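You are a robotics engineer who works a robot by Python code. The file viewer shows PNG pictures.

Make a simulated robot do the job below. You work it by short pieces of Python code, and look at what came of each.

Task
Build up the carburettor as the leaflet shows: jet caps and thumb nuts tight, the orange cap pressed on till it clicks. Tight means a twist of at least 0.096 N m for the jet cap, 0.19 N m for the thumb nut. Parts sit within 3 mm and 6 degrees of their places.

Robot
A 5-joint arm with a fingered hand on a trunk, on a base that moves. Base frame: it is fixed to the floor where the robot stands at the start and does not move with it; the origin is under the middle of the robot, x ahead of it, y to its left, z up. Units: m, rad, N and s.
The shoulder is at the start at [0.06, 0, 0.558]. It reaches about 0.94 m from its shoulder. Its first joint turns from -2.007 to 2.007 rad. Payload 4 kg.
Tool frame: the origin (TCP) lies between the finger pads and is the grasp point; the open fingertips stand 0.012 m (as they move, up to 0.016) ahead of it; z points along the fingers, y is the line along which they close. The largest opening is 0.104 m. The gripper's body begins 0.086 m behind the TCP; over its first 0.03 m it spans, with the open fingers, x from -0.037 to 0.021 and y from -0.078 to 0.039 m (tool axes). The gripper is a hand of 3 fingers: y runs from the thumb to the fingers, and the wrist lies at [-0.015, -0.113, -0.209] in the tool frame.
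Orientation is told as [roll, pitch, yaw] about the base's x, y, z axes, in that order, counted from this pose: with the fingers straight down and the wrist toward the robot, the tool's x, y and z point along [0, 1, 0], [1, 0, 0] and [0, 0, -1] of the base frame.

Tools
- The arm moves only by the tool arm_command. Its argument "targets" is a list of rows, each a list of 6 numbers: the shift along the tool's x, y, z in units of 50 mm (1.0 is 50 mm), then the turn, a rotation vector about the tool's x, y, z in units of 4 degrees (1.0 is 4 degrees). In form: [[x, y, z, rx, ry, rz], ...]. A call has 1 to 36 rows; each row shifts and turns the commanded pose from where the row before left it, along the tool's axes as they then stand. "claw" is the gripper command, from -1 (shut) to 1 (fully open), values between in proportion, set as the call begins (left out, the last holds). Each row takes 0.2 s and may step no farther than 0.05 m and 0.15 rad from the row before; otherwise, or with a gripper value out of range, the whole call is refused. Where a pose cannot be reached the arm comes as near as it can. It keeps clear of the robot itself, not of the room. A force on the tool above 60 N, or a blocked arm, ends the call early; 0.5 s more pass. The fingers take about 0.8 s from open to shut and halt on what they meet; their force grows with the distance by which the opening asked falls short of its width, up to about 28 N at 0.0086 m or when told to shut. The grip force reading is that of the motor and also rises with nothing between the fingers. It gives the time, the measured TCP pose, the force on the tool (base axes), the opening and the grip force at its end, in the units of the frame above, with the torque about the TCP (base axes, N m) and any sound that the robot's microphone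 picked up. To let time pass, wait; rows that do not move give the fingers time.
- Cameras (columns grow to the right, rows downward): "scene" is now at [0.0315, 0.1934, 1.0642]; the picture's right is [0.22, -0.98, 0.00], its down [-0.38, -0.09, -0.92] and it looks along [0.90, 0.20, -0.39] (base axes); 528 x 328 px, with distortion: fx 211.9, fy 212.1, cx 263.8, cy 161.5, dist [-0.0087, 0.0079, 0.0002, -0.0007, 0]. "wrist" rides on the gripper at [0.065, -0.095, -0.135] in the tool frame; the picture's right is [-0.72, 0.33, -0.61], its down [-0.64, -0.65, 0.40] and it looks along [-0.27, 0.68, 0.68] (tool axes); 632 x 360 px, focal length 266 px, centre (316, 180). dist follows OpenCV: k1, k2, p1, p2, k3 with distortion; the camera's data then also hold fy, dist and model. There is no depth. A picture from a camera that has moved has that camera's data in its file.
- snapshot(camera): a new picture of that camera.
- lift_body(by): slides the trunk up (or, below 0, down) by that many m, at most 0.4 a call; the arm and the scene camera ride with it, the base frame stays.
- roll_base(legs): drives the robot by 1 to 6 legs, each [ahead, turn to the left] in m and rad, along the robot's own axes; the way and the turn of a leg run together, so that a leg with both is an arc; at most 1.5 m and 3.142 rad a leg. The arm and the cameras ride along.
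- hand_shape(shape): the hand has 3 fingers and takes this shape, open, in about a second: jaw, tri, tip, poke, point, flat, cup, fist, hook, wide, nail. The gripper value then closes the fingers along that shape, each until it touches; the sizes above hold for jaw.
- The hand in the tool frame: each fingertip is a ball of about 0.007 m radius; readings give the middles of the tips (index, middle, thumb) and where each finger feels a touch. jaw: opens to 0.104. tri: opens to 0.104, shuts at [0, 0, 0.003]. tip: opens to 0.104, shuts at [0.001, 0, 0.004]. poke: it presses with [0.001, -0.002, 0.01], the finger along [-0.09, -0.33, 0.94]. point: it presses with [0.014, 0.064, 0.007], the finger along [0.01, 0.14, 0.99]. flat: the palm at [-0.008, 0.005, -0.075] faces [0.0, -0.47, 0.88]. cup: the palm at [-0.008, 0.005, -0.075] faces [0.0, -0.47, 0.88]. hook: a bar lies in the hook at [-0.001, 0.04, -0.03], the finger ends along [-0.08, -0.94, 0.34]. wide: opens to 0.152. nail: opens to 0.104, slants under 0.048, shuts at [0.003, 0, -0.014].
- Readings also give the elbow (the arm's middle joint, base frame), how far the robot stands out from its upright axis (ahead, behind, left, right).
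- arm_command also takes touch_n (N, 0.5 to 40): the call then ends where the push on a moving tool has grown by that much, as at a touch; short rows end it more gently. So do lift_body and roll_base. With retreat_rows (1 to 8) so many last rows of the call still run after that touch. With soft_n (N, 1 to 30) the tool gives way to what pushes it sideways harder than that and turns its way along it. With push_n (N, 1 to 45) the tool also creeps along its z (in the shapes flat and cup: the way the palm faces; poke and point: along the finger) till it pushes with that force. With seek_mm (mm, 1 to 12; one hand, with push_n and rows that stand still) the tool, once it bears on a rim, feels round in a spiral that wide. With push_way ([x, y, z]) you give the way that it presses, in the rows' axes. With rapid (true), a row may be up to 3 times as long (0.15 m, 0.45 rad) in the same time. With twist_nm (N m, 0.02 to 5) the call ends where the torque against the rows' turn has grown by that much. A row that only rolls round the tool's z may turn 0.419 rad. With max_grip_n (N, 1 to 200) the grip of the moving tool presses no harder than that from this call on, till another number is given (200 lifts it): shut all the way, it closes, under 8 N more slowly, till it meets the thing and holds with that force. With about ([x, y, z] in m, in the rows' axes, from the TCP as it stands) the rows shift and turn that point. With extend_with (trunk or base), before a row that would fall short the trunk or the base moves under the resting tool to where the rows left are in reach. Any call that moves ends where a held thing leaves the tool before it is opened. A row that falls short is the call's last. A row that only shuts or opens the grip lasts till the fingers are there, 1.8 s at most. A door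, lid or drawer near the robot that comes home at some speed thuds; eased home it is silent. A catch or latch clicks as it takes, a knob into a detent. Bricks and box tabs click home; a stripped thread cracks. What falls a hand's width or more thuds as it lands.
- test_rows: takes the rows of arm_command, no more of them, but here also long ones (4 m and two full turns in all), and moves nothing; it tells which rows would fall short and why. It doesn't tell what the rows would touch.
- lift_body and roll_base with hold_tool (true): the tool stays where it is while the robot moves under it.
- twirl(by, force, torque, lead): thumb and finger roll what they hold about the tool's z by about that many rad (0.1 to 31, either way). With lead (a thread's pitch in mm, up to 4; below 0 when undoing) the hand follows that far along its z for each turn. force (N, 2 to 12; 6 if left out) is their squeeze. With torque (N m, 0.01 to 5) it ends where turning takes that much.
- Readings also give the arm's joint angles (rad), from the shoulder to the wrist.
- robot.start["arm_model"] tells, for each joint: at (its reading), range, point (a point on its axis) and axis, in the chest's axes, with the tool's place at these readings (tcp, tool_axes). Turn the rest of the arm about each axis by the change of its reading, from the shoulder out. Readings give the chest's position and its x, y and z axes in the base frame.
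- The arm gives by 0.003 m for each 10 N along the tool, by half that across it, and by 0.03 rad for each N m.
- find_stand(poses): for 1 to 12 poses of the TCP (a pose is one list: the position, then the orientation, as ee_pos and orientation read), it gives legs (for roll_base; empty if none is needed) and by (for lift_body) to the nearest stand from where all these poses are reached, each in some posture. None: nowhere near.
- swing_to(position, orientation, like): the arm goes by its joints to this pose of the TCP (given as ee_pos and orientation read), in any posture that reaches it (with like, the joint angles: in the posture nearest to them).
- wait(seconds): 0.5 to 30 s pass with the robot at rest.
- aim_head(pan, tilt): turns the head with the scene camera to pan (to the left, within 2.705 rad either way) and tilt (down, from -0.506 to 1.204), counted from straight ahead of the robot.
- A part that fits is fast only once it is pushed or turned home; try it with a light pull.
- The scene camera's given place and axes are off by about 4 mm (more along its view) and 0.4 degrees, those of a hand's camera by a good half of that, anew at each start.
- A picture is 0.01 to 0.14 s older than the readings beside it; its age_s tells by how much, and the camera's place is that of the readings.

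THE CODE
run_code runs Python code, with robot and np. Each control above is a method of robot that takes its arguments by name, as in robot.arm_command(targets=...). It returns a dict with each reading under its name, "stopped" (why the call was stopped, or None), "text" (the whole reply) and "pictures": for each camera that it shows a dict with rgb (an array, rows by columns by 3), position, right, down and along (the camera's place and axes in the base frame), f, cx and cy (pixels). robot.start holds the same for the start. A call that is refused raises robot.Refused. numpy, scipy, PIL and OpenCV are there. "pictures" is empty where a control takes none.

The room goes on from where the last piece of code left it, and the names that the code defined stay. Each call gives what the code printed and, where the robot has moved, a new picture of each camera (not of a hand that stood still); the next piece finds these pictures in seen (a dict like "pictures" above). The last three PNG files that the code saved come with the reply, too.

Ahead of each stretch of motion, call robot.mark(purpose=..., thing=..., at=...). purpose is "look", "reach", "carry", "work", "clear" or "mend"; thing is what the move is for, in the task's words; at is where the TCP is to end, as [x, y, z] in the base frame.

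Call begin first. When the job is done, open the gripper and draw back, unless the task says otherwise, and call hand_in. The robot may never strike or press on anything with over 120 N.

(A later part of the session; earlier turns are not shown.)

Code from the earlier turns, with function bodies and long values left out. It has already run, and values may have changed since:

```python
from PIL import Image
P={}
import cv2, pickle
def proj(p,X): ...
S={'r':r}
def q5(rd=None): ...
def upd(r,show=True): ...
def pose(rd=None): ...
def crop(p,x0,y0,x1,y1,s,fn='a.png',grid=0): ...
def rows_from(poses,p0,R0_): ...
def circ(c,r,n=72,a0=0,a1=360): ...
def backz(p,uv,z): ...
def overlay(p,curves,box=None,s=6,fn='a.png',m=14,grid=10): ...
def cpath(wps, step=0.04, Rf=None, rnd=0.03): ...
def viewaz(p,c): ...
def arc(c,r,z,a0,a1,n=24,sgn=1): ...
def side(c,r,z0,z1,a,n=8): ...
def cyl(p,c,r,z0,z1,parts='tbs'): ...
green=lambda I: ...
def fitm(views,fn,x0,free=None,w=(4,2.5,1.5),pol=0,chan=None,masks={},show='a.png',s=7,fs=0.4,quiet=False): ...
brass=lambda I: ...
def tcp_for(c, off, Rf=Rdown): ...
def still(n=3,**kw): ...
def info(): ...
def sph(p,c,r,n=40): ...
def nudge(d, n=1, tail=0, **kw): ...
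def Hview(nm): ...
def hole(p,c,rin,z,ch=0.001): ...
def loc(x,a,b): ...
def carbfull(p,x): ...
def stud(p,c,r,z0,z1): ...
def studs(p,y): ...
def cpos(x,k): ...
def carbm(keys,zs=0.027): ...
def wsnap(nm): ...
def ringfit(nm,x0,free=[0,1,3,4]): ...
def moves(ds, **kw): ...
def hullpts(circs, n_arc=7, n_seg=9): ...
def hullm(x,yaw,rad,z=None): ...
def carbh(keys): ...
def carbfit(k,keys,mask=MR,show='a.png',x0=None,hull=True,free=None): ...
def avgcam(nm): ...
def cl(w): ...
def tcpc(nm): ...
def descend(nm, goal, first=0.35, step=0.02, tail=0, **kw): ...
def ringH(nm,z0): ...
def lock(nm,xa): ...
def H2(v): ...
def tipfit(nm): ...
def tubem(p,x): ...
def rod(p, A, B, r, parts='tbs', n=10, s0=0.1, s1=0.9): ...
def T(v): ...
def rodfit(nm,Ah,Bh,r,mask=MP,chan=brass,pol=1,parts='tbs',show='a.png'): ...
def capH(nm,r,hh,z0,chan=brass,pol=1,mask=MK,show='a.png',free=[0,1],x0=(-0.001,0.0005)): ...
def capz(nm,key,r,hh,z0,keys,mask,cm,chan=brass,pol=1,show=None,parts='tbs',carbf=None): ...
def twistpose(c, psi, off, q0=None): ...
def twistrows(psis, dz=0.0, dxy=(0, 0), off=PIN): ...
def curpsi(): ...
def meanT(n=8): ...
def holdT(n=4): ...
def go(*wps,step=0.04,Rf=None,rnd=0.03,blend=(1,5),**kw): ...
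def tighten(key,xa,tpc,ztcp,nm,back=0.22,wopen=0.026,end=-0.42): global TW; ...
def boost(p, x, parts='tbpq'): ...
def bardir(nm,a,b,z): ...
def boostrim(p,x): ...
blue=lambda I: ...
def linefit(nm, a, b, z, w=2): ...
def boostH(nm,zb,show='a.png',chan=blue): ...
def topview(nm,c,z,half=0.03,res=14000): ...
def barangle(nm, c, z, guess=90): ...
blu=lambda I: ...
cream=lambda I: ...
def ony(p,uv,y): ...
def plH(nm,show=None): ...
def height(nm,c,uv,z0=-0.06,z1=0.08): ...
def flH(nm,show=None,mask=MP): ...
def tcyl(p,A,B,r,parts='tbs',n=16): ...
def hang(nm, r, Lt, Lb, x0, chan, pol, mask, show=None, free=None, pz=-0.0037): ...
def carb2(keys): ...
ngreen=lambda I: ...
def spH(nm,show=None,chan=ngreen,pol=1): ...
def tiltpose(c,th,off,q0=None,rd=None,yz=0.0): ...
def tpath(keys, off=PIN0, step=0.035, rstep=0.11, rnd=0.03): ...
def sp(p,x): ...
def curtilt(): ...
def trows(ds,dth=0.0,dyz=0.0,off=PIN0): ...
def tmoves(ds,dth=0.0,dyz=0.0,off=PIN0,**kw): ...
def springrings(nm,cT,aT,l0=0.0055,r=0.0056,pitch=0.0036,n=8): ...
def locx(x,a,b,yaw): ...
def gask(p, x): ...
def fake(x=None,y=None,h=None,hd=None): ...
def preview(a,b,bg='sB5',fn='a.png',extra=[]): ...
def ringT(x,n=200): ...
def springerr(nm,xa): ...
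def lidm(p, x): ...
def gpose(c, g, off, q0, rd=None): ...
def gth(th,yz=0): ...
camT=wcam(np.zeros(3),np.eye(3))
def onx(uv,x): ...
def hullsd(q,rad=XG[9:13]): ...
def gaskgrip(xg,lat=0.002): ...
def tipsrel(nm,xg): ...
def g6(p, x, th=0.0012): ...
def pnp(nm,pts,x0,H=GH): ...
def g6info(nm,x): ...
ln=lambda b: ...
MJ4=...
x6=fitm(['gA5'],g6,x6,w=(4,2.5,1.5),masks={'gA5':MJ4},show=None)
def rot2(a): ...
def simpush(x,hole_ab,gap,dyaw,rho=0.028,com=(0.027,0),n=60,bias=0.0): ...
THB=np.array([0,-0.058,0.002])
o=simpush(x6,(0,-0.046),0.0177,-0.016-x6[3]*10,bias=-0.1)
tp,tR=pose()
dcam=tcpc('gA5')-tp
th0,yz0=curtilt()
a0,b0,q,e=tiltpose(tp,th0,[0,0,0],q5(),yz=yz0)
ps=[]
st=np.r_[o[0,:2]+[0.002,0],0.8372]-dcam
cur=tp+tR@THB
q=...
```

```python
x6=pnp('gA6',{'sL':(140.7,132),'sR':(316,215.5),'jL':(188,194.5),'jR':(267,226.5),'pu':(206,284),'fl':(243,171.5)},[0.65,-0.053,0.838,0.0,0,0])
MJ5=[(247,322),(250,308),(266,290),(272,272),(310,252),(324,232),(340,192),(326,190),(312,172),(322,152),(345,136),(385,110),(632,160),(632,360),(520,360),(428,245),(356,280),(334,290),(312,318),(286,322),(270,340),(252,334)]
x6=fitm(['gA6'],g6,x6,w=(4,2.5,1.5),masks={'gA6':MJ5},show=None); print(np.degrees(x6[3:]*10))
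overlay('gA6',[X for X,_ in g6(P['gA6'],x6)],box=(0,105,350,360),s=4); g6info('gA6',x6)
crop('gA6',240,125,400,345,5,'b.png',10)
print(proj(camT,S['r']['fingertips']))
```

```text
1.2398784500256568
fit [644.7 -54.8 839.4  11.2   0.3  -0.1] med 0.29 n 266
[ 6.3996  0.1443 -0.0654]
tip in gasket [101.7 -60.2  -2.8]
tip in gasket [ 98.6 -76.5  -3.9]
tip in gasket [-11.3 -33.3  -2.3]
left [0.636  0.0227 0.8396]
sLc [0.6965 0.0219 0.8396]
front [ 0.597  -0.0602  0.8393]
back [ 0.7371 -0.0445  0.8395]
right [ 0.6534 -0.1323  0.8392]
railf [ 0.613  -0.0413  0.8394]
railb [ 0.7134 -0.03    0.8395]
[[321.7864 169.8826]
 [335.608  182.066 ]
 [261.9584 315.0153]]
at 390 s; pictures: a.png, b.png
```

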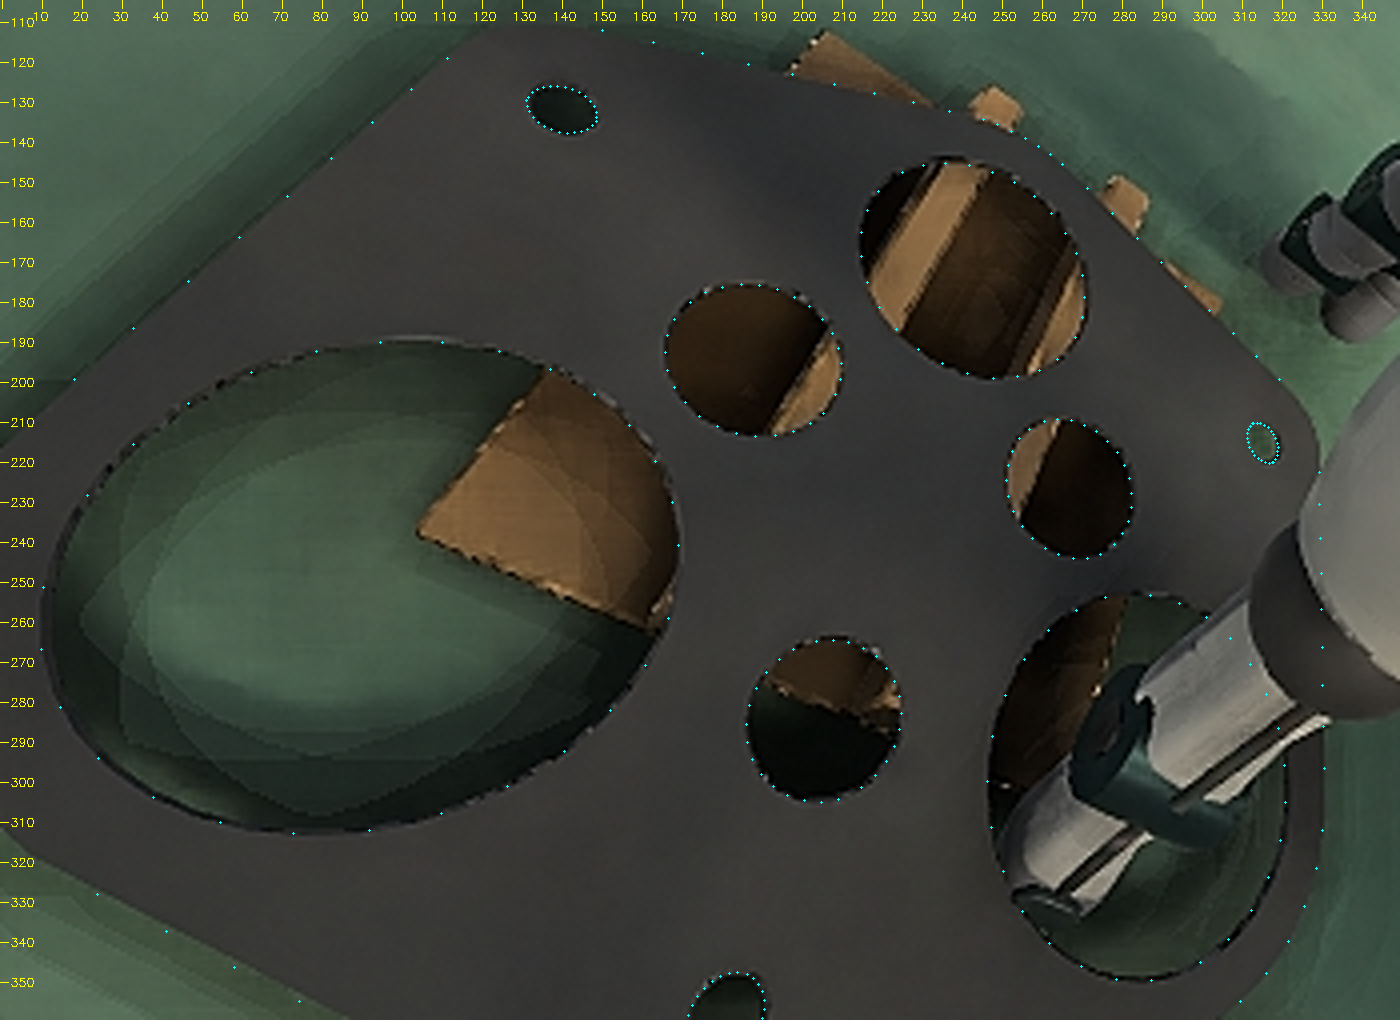

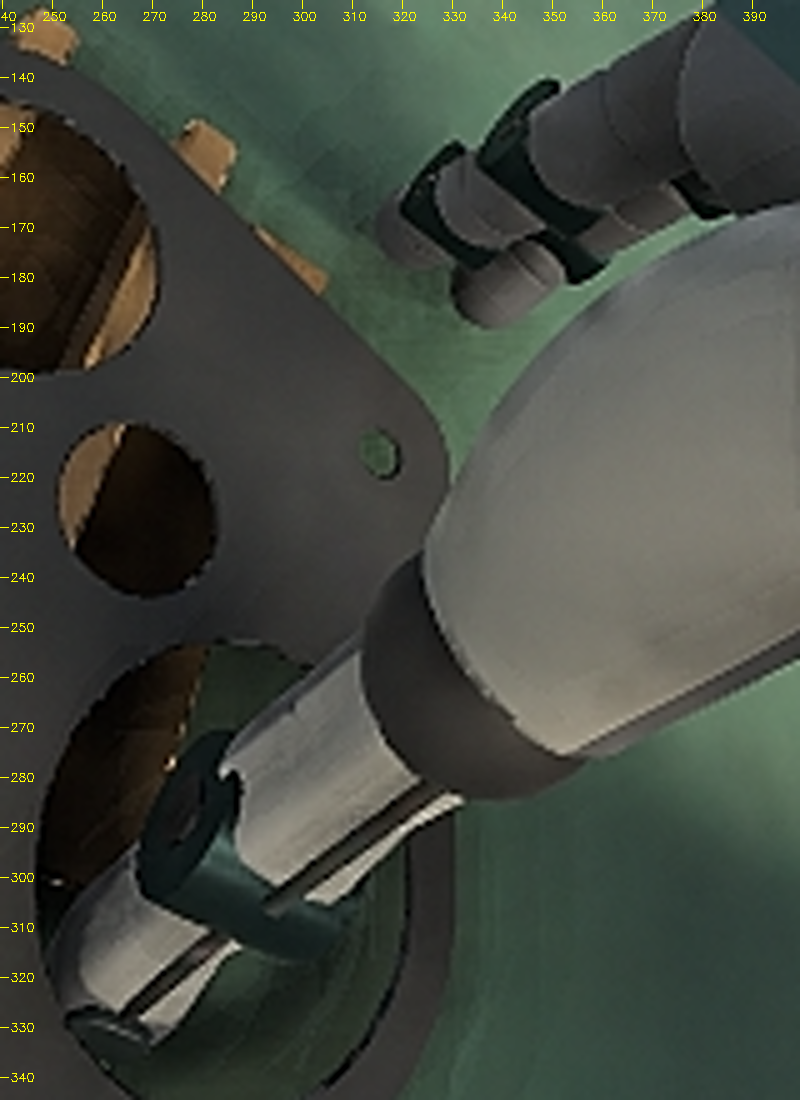

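```python
for nm,uv,x in [('idx DIP',(325,161),0.0135),('idx PIP',(341,148),0.0145),('thumb IP',(277,287),0.009),('idx DIP62',(320,168),0.0135)]: print(nm,onx(uv,x).round(1))
yaw=x6[3]*10; tp,tR=pose(); tb=tcpc('gA6')+tR@np.array(S['r']['fingertips'][2])
bc=locx(x6,0,-0.046,yaw); r=bc-locx(x6,0.027,0,yaw); t=np.array([r[1],-r[0]])/np.linalg.norm(r); u=(tb[:2]-bc); print(np.linalg.norm(u),np.degrees(np.arctan2(u[1],u[0])),np.degrees(np.arctan2(t[1],t[0])))
o=simpush(x6,(0,-0.046),0.0177,-0.016-yaw,bias=-0.15,n=10); dd=o[-1,:2]-o[0,:2]; print(dd*1000,o[-1])
pumpg=o[-1,2:4]+rot2(-0.016)@np.array([-0.031,0])
ds=[np.r_[dd*0.4,0],np.r_[dd*0.4,0],np.r_[dd*0.2,0],[0,0,0]]
end=tb+np.r_[dd,0]; back=np.r_[-dd/np.linalg.norm(dd)*0.003,0]; goal=np.r_[pumpg+[0.000,0],0.8392+0.013]
way=[end+back+[0,0,0.005],end+back+[0,0,0.017],end+back+(goal-end-back)*[0.35,0.35,0]+[0,0,0.024],end+back+(goal-end-back)*[0.8,0.8,0]+[0,0,0.024],goal+[0,0,0.005],goal]
ds+=list(np.diff(np.vstack([end]+way),axis=0))
robot.mark(purpose='mend',thing='gasket',at=(goal+[0.058,-0.003,0.002]).tolist())
THG=np.radians(-3.5); th0,yz0=curtilt(); c=tp+tR@THB; a0,b0,q,e=tiltpose(c,th0,THB,q5(),yz=yz0); ps=[]
for i,d in enumerate(np.cumsum(ds,0)):
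    a,b,q,e=tiltpose(c+d,th0+(THG-th0)*np.clip((i-4)/4,0,1),THB,q,yz=yz0); ps.append((a,b))
upd(robot.arm_command(targets=rows_from(ps,a0,b0))); info()
wsnap('gA7'); x6=fitm(['gA7'],g6,[*(pumpg+[0.004,0]),0.839,-0.0016,0,0],free=[0,1,3],w=(8,5,3),masks={'gA7':MJ5},show=None)
x6=fitm(['gA7'],g6,x6,w=(3,2,1.5),masks={'gA7':MJ5},show=None); print(np.degrees(x6[3:]*10))
overlay('gA7',[X for X,_ in g6(P['gA7'],x6)],box=(60,120,400,360),s=4); g6info('gA7',x6)
```

```text
idx DIP [ 13.5  48.  -14. ]
idx PIP [ 14.5  47.9 -32.7]
thumb IP [  9.  -51.4 -20.2]
idx DIP62 [ 13.5  41.5 -11.3]
0.016951730857284106 138.09833382819176 155.9885448524919
[-6.2287  6.0941] [ 0.6287 -0.0849  0.67   -0.0507 -0.016 ]
t 392.1 pos [0.698, -0.0519, 0.8516] ori [-0.062, 0.001, -0.011] F [-0.7, 0.3, 0.3] T [0.03, -0.01, 0.03] w 0.0988 g 0.1 stop None
shape: jaw
fingertips: [[0.0058, 0.0572, 0.0031], [-0.0108, 0.0588, 0.0042], [-0.0001, -0.0588, 0.0024]]
fit [641.7 -50.8 839.   -1.2   0.    0. ] med 0.8 n 184
fit [642.4 -51.2 837.   -0.9   0.3   0. ] med 0.2 n 179
[-0.515   0.1584  0.0184]
tip in gasket [112.6   5.4  11.9]
tip in gasket [114.2 -11.3  11.9]
tip in gasket [-3.4 -0.2 13.1]
left [0.6431 0.0268 0.8372]
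sLc [0.7031 0.0188 0.8372]
front [ 0.5944 -0.0508  0.837 ]
back [ 0.7354 -0.052   0.837 ]
right [ 0.6417 -0.1292  0.8368]
railf [ 0.6126 -0.0339  0.8371]
railb [ 0.7136 -0.0348  0.837 ]
at 392 s; pictures: scene, wrist, a.png
```

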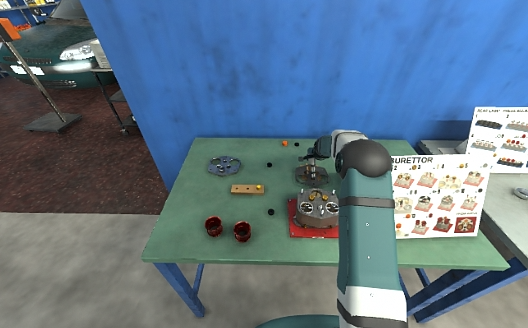

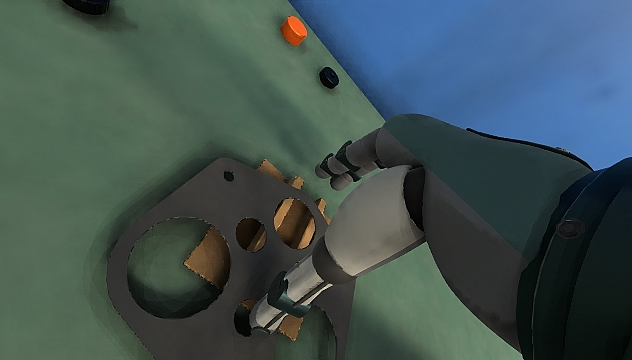

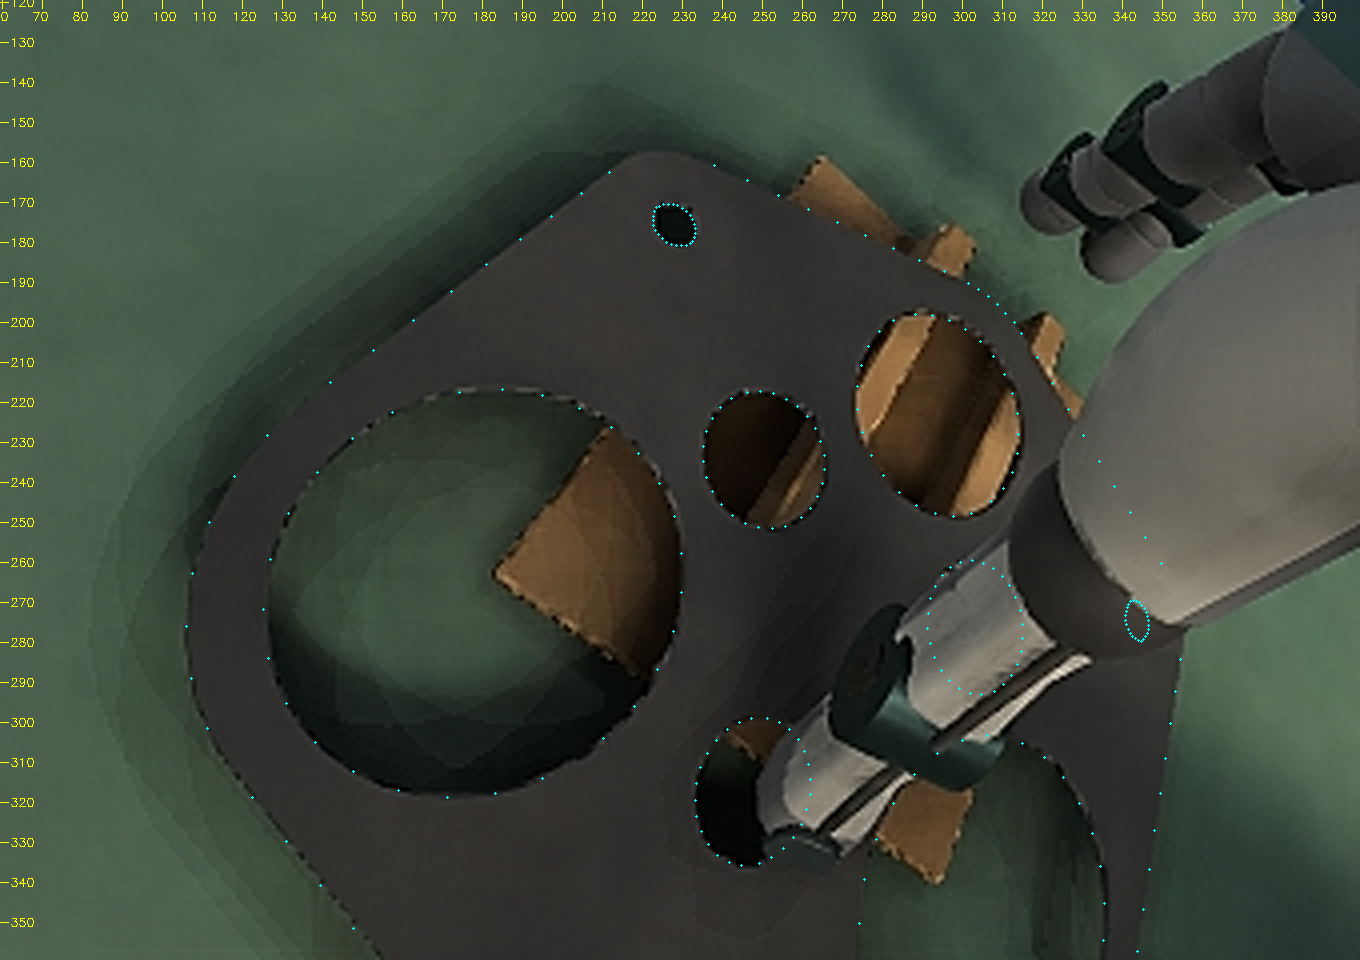

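```python
print('rail ends',backz(P['gA7'],[(298,175.5),(303,180),(321.5,197.5),(326,203)],x6[2]-0.0012))
tp,tR=pose(); robot.mark(purpose='reach',thing='gasket',at=(tp+[0.014,0,-0.016]).tolist())
tmoves([[-0.0006,0.0002,-0.004],[0,0,-0.005],[0,0,-0.004],[0,0,-0.0026]],off=THB,touch_n=2.5)
if S['r']['stopped'] is None:
    tmoves([[0.004,0.0002,0],[0.007,0.0001,0],[0.005,0,0]],off=THB)
info(); wsnap('gA8')
x6=fitm(['gA8'],g6,x6+[0.014,0,0,0,0,0],free=[0,1,3],w=(8,5,3),masks={'gA8':MJ5},show=None)
x6=fitm(['gA8'],g6,x6,w=(3,2,1.5),masks={'gA8':MJ5},show=None); print(np.degrees(x6[3:]*10))
overlay('gA8',[X for X,_ in g6(P['gA8'],x6)],box=(60,120,400,360),s=4); g6info('gA8',x6)
```

```text
rail ends [[ 0.7447 -0.0359  0.8358]
 [ 0.7449 -0.0416  0.8358]
 [ 0.7448 -0.0641  0.8358]
 [ 0.7437 -0.0702  0.8358]]
t 393.3 pos [0.6989, -0.0513, 0.8385] ori [-0.061, -0.002, -0.01] F [1.3, -0.4, 2.0] T [0.02, 0.1, 0.02] w 0.1007 g 0.1 stop None
t 394.3 pos [0.7131, -0.0513, 0.8375] ori [-0.06, 0.0, -0.01] F [0.2, 0.6, 0.2] T [-0.02, 0.02, 0.01] w 0.0967 g 0.0 stop None
shape: jaw
fingertips: [[0.0058, 0.0572, 0.0031], [-0.0108, 0.0588, 0.0042], [0.0004, -0.0604, 0.0004]]
fit [657.  -51.8 837.    0.6   0.3   0. ] med 0.6 n 156
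fit [656.2 -51.6 838.4   0.5   0.1  -0.3] med 0.28 n 163
[ 0.3143  0.0706 -0.1864]
tip in gasket [113.7   4.8  -4.7]
tip in gasket [115.1 -11.9  -4.8]
tip in gasket [-3.9  1.4 -1.3]
left [0.6558 0.0264 0.8385]
sLc [0.7158 0.0193 0.8387]
front [ 0.6082 -0.0518  0.8382]
back [ 0.7492 -0.051   0.8387]
right [ 0.6567 -0.1295  0.8383]
railf [ 0.6261 -0.0347  0.8383]
railb [ 0.7271 -0.0342  0.8386]
at 394 s; pictures: scene, wrist, a.png
```

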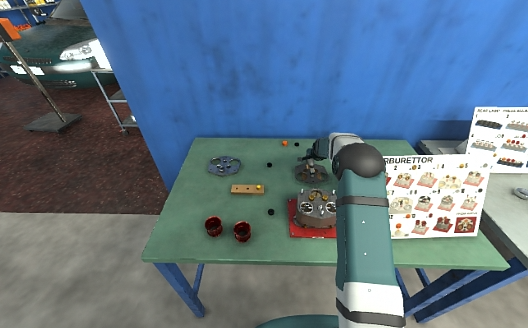

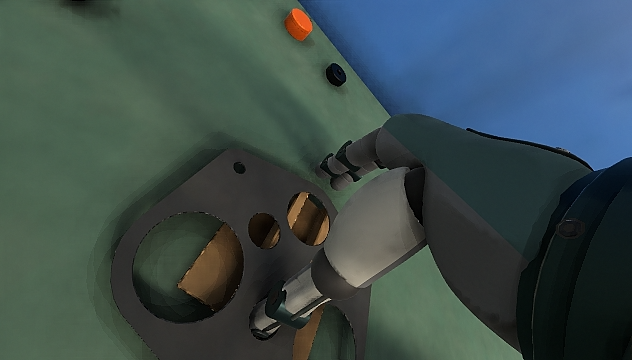

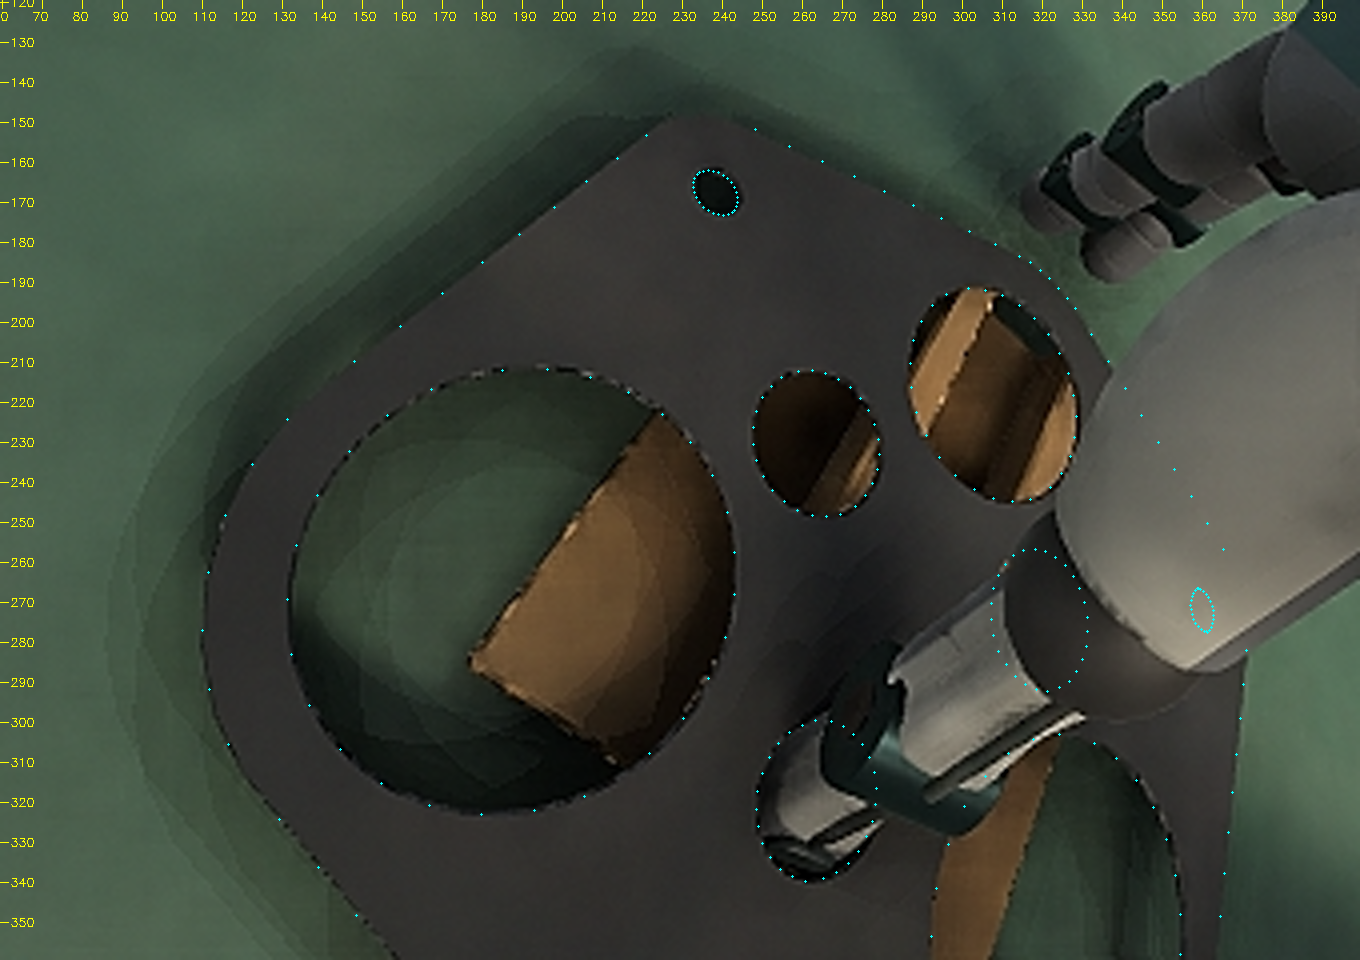

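```python
rows=trows([[0.0015,0.0008,0],[0.0005,0.0005,0]],off=THB)+[[0]*6]*4
upd(robot.arm_command(targets=rows,claw=-1,max_grip_n=4)); info(); wsnap('gA9')
x6=fitm(['gA9'],g6,x6+[0.006,0,0,-0.002,0,0],free=[0,1,3],w=(8,5,3),masks={'gA9':MJ5},show=None)
x6=fitm(['gA9'],g6,x6,w=(3,2,1.5),masks={'gA9':MJ5},show=None); print(np.degrees(x6[3:]*10))
overlay('gA9',[X for X,_ in g6(P['gA9'],x6)],box=(60,120,400,360),s=4); g6info('gA9',x6)
```

```text
t 397.9 pos [0.715, -0.0507, 0.837] ori [-0.063, -0.001, -0.004] F [-1.0, -0.4, 0.8] T [-0.02, 0.04, -0.02] w 0.0875 g 4.3 stop None
mean force: [-0.14, -0.05, 0.25]
shape: jaw
fingertips: [[0.0058, 0.0508, 0.0046], [-0.0114, 0.0474, 0.0038], [-0.0003, -0.0506, 0.0035]]
touch: [-, [-0.009, 0.0419, 0.0012], [0.0006, -0.0437, 0.001]]
fit [666.6 -50.7 838.4   1.3   0.1  -0.3] med 0.45 n 154
fit [666.2 -50.5 839.1   1.3  -0.1  -1. ] med 0.27 n 151
[ 0.7359 -0.0681 -0.5651]
tip in gasket [99.8  4.4 -6.8]
tip in gasket [ 96.2 -12.7  -4.9]
tip in gasket [-1.6  0.1 -4.4]
left [0.6652 0.0275 0.839 ]
sLc [0.7253 0.0207 0.8396]
front [ 0.6182 -0.0512  0.8386]
back [ 0.7592 -0.0493  0.84  ]
right [ 0.6672 -0.1285  0.8392]
railf [ 0.636  -0.0339  0.8388]
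railb [ 0.7369 -0.0326  0.8398]
at 398 s; pictures: scene, wrist, a.png
```

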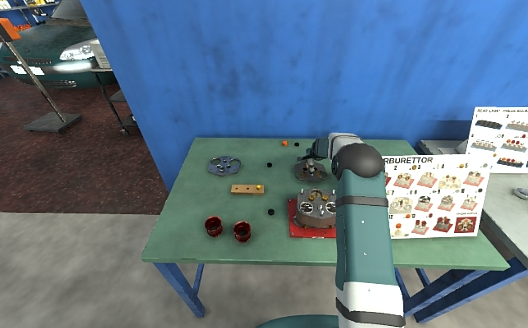

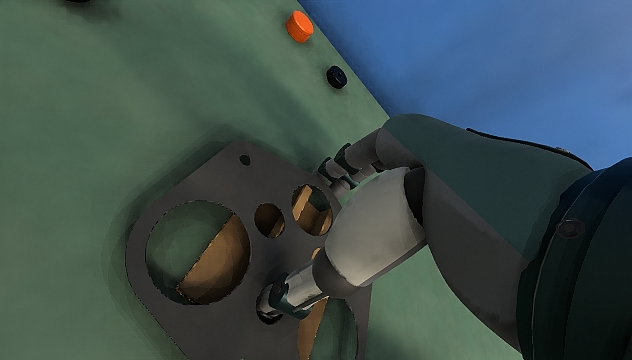

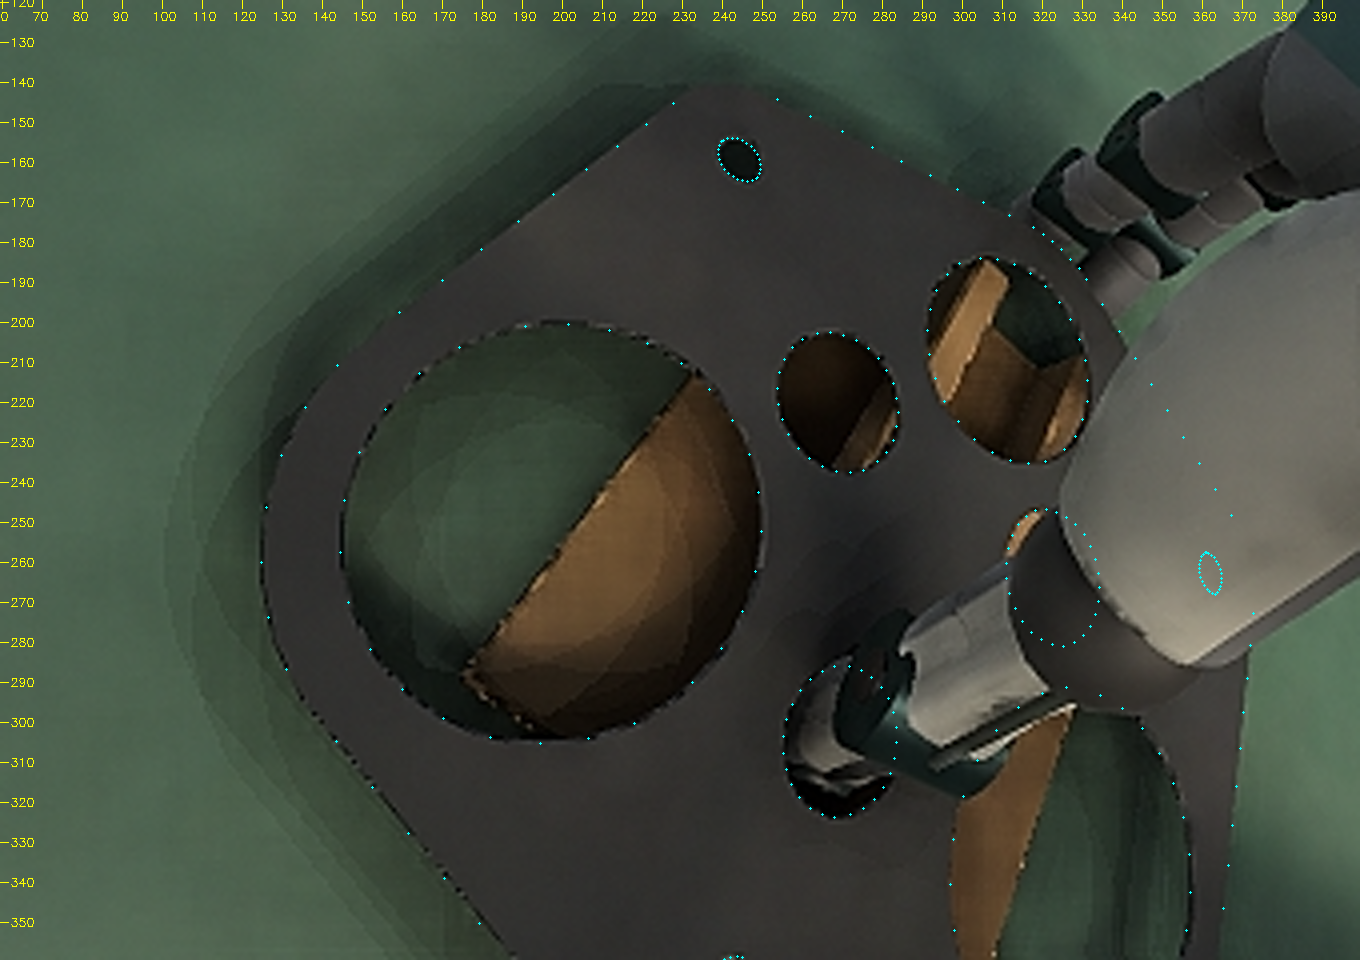

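```python
robot.mark(purpose='carry',thing='gasket',at=[0.472,-0.028,0.94])
rows=[[0]*6]*2+trows([[0,0,0.002],[0,0,0.003],[0,0,0.003]],off=[0,0,0])
upd(robot.arm_command(targets=rows,claw=-1,max_grip_n=7)); info(); wsnap('gB0')
x6=fitm(['gB0'],g6,x6+[0,0,0.008,0,0,0],w=(6,4,2.5,1.5),masks={'gB0':MJ5},show=None); print(np.degrees(x6[3:]*10))
overlay('gB0',[X for X,_ in g6(P['gB0'],x6)],box=(60,120,400,360),s=4); g6info('gB0',x6)
```

```text
t 399.3 pos [0.7141, -0.0496, 0.8446] ori [-0.063, -0.001, -0.004] F [0.3, -0.2, -0.6] T [0.0, 0.0, 0.01] w 0.0859 g 6.8 stop None
shape: jaw
fingertips: [[0.0066, 0.0515, 0.0047], [-0.0108, 0.0439, 0.0042], [0.0, -0.0493, 0.0034]]
touch: [[0.0049, 0.0435, -0.0011], [-0.0096, 0.0416, -0.0025], [0.0003, -0.0442, 0.0009]]
fit [666.8 -51.5 841.7   4.1 -11.9  -7.9] med 0.44 n 108
[ 2.3771 -6.8206 -4.5102]
tip in gasket [98.8  4.6 -8.7]
tip in gasket [ 90.6 -12.5  -8.4]
tip in gasket [-1.7  1.6  0.6]
left [0.6643 0.0259 0.8325]
sLc [0.7243 0.021  0.8381]
front [ 0.619  -0.0535  0.838 ]
back [ 0.7595 -0.0476  0.8491]
right [ 0.6693 -0.1289  0.851 ]
railf [ 0.6364 -0.0359  0.8374]
railb [ 0.737  -0.0317  0.8453]
at 399 s; pictures: scene, wrist, a.png
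```

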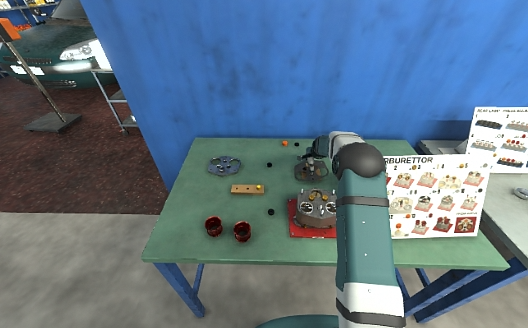

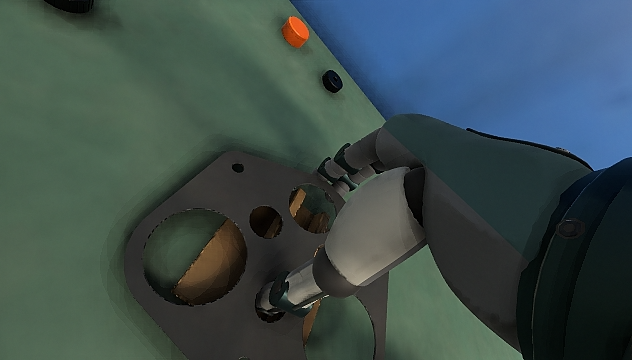

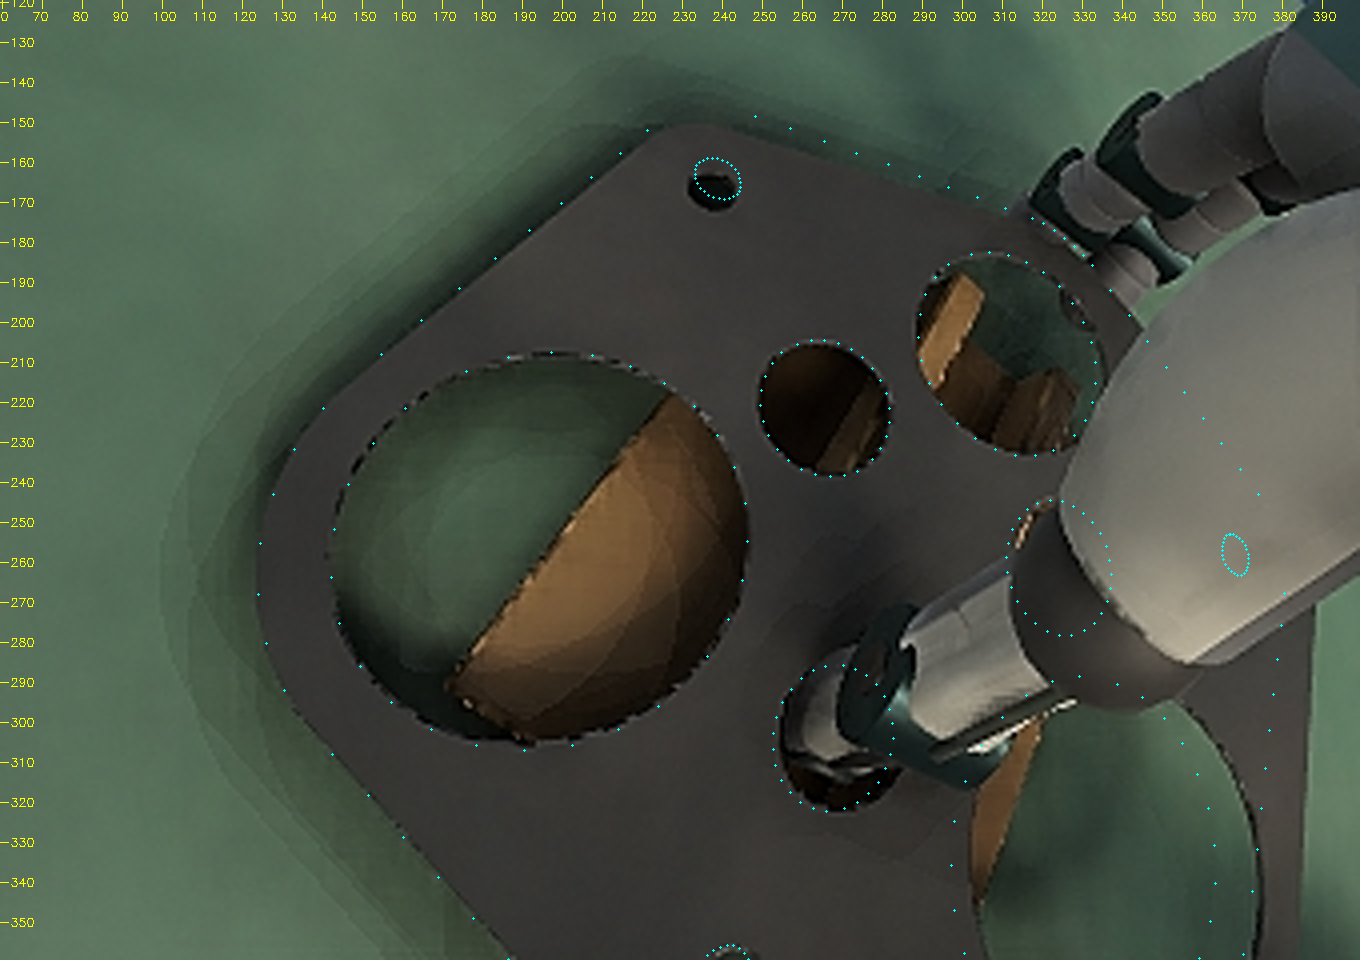

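```python
MJ6=[(252,305),(256,290),(268,282),(276,270),(310,256),(324,240),(340,205),(330,188),(316,172),(322,152),(345,136),(385,110),(632,160),(632,360),(520,360),(428,250),(358,290),(336,302),(308,320),(284,314),(270,320),(254,314)]
x6b=x6.copy(); x6b[2]=0.846; x6b[4]=-0.02; x6b[5]=-0.003
x6=pnp('gB0',{'sL':(237.5,167.5),'jL':(265.5,222),'bL':(194,256.5),'fl':(312,208),'sF':(243,365)},x6b)
x6=fitm(['gB0'],g6,x6,w=(4,2.5,1.5),masks={'gB0':MJ6},show=None); print(np.degrees(x6[3:]*10))
overlay('gB0',[X for X,_ in g6(P['gB0'],x6)],box=(60,120,400,360),s=4); g6info('gB0',x6)
crop('gB0',290,135,390,235,10,'b.png',10);
```

```text
4.058757452285903
fit [666.2 -50.2 846.2   1.9 -21.7  -1.7] med 0.23 n 165
[  1.0746 -12.416   -0.9731]
tip in gasket [99.6  6.  -6.3]
tip in gasket [ 91.6 -11.1  -8.3]
tip in gasket [-1.3  1.2 -4. ]
left [0.6651 0.026  0.8294]
sLc [0.7252 0.0198 0.832 ]
front [ 0.6183 -0.0511  0.8454]
back [ 0.7592 -0.0485  0.8478]
right [ 0.6674 -0.1264  0.8629]
railf [ 0.636  -0.0342  0.842 ]
railb [ 0.737  -0.0323  0.8437]
at 399 s; pictures: a.png, b.png
```

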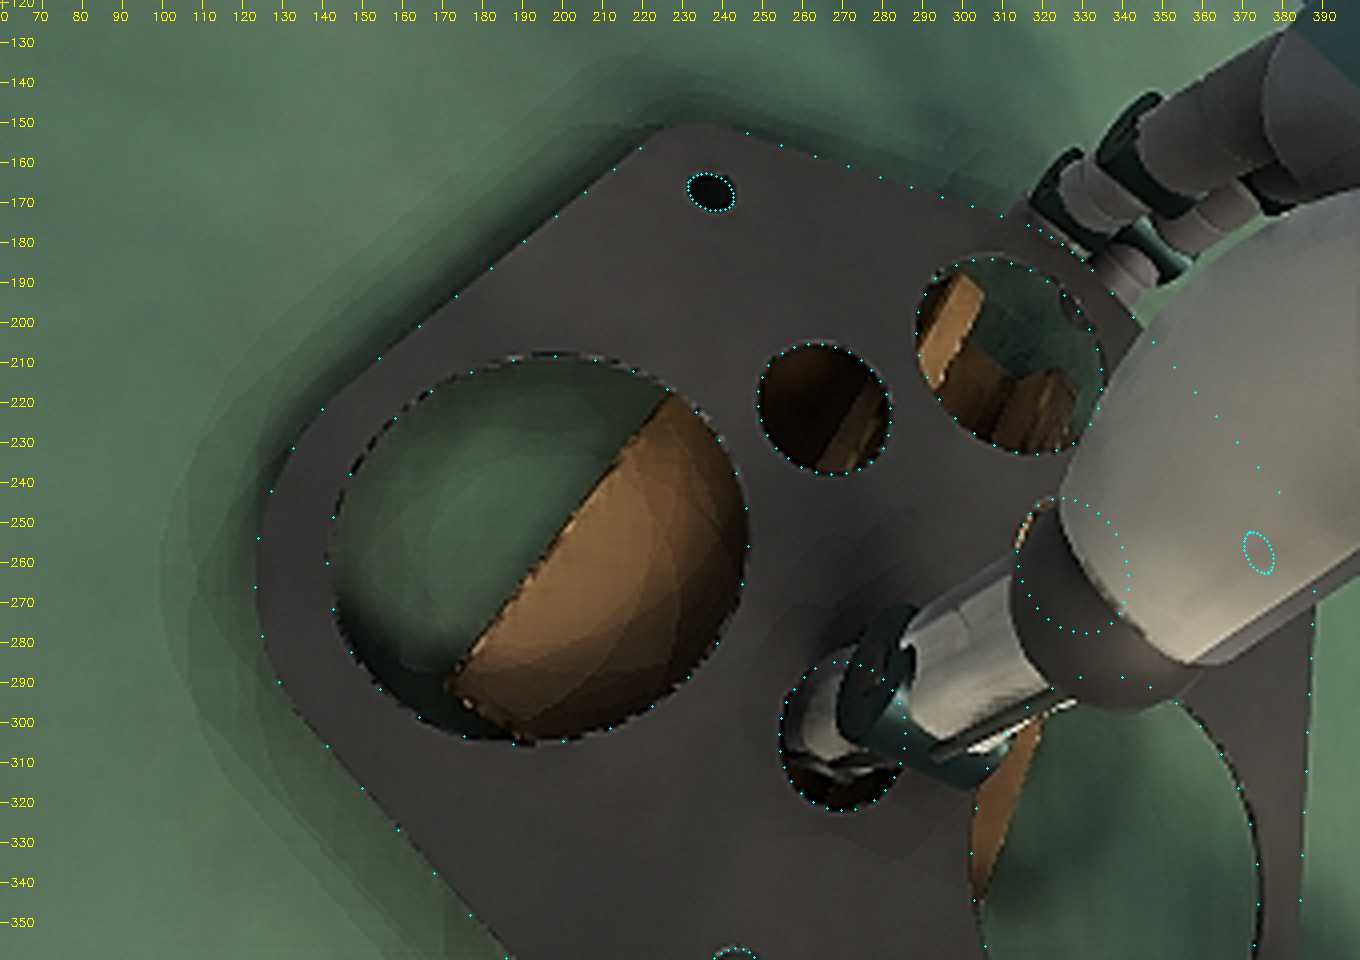

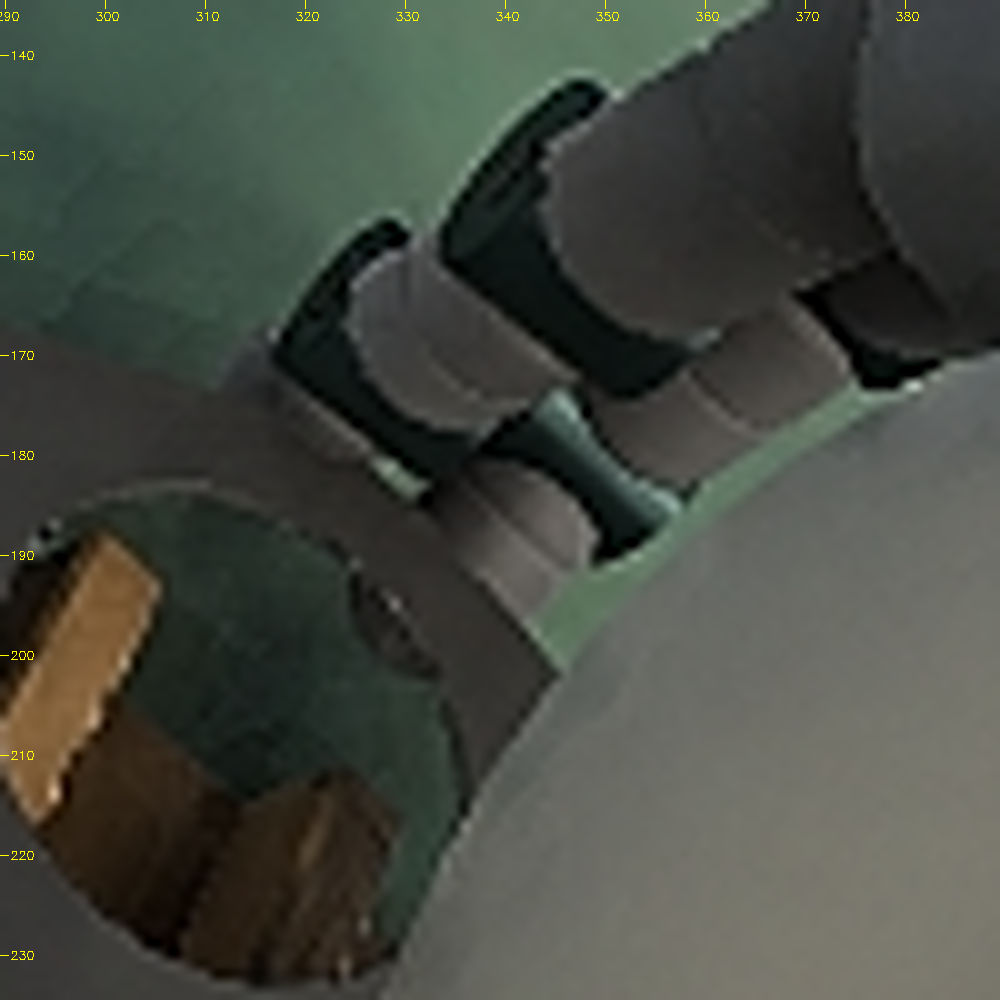

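```python
tp,tR=pose(); robot.mark(purpose='mend',thing='gasket',at=(tp-[0,0,0.004]).tolist())
tmoves([[0,0,-0.002],[0,0,-0.0025],[0,0,-0.002],[0,0,-0.001]],dth=np.radians(1.2),off=[0,-0.025,0],claw=-1,max_grip_n=3); info()
rows=[[0]*6]*2+trows([[0,0,0],[0,0,0]],dth=np.radians(-1.2),dyz=0.036,off=[0,-0.053,0.003])
upd(robot.arm_command(targets=rows,claw=cl(0.094))); info(); wsnap('gB1')
x6=fitm(['gB1'],g6,[0.666,-0.0505,0.8388,-0.0005,0,0],free=[0,1,3],w=(8,5,3),masks={'gB1':MJ6},show=None)
x6=fitm(['gB1'],g6,x6,w=(3,2,1.5),masks={'gB1':MJ6},show=None); print(np.degrees(x6[3:]*10))
overlay('gB1',[X for X,_ in g6(P['gB1'],x6)],box=(60,120,400,360),s=4); g6info('gB1',x6)
```

```text
t 400.6 pos [0.7151, -0.0504, 0.8387] ori [-0.042, 0.0, -0.036] F [0.5, -0.5, 0.9] T [0.01, 0.02, 0.04] w 0.085 g 3.0 stop None
shape: jaw
fingertips: [[0.0055, 0.052, 0.0054], [-0.0109, 0.0452, 0.0039], [0.0, -0.0493, 0.0034]]
touch: [[0.0048, 0.0441, -0.0041], [-0.0103, 0.0419, -0.0016], [0.0005, -0.0445, 0.0005]]
t 402.5 pos [0.7162, -0.0492, 0.8403] ori [-0.064, -0.041, -0.006] F [-0.4, 0.4, 0.4] T [0.01, -0.01, 0.03] w 0.0908 g 0.0 stop None
shape: jaw
fingertips: [[0.0055, 0.052, 0.0054], [-0.0107, 0.0488, 0.004], [-0.0002, -0.0541, 0.0022]]
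touch: [-, -, [0.0075, -0.0545, 0.0022]]
fit [666.8 -50.5 838.8   0.9   0.    0. ] med 0.49 n 172
fit [666.1 -50.3 839.9   0.8   0.   -0.3] med 0.28 n 167
[ 0.4803  0.0123 -0.1457]
tip in gasket [102.2   5.2  -2.7]
tip in gasket [ 98.6 -10.8  -0.4]
tip in gasket [-4.1  1.3 -3.2]
left [0.6654 0.0277 0.8399]
sLc [0.7255 0.0207 0.84  ]
front [ 0.6181 -0.0507  0.8397]
back [ 0.7591 -0.0495  0.8401]
right [ 0.6667 -0.1283  0.8398]
railf [ 0.6359 -0.0335  0.8398]
railb [ 0.7369 -0.0327  0.84  ]
at 402 s; pictures: scene, wrist, a.png
```

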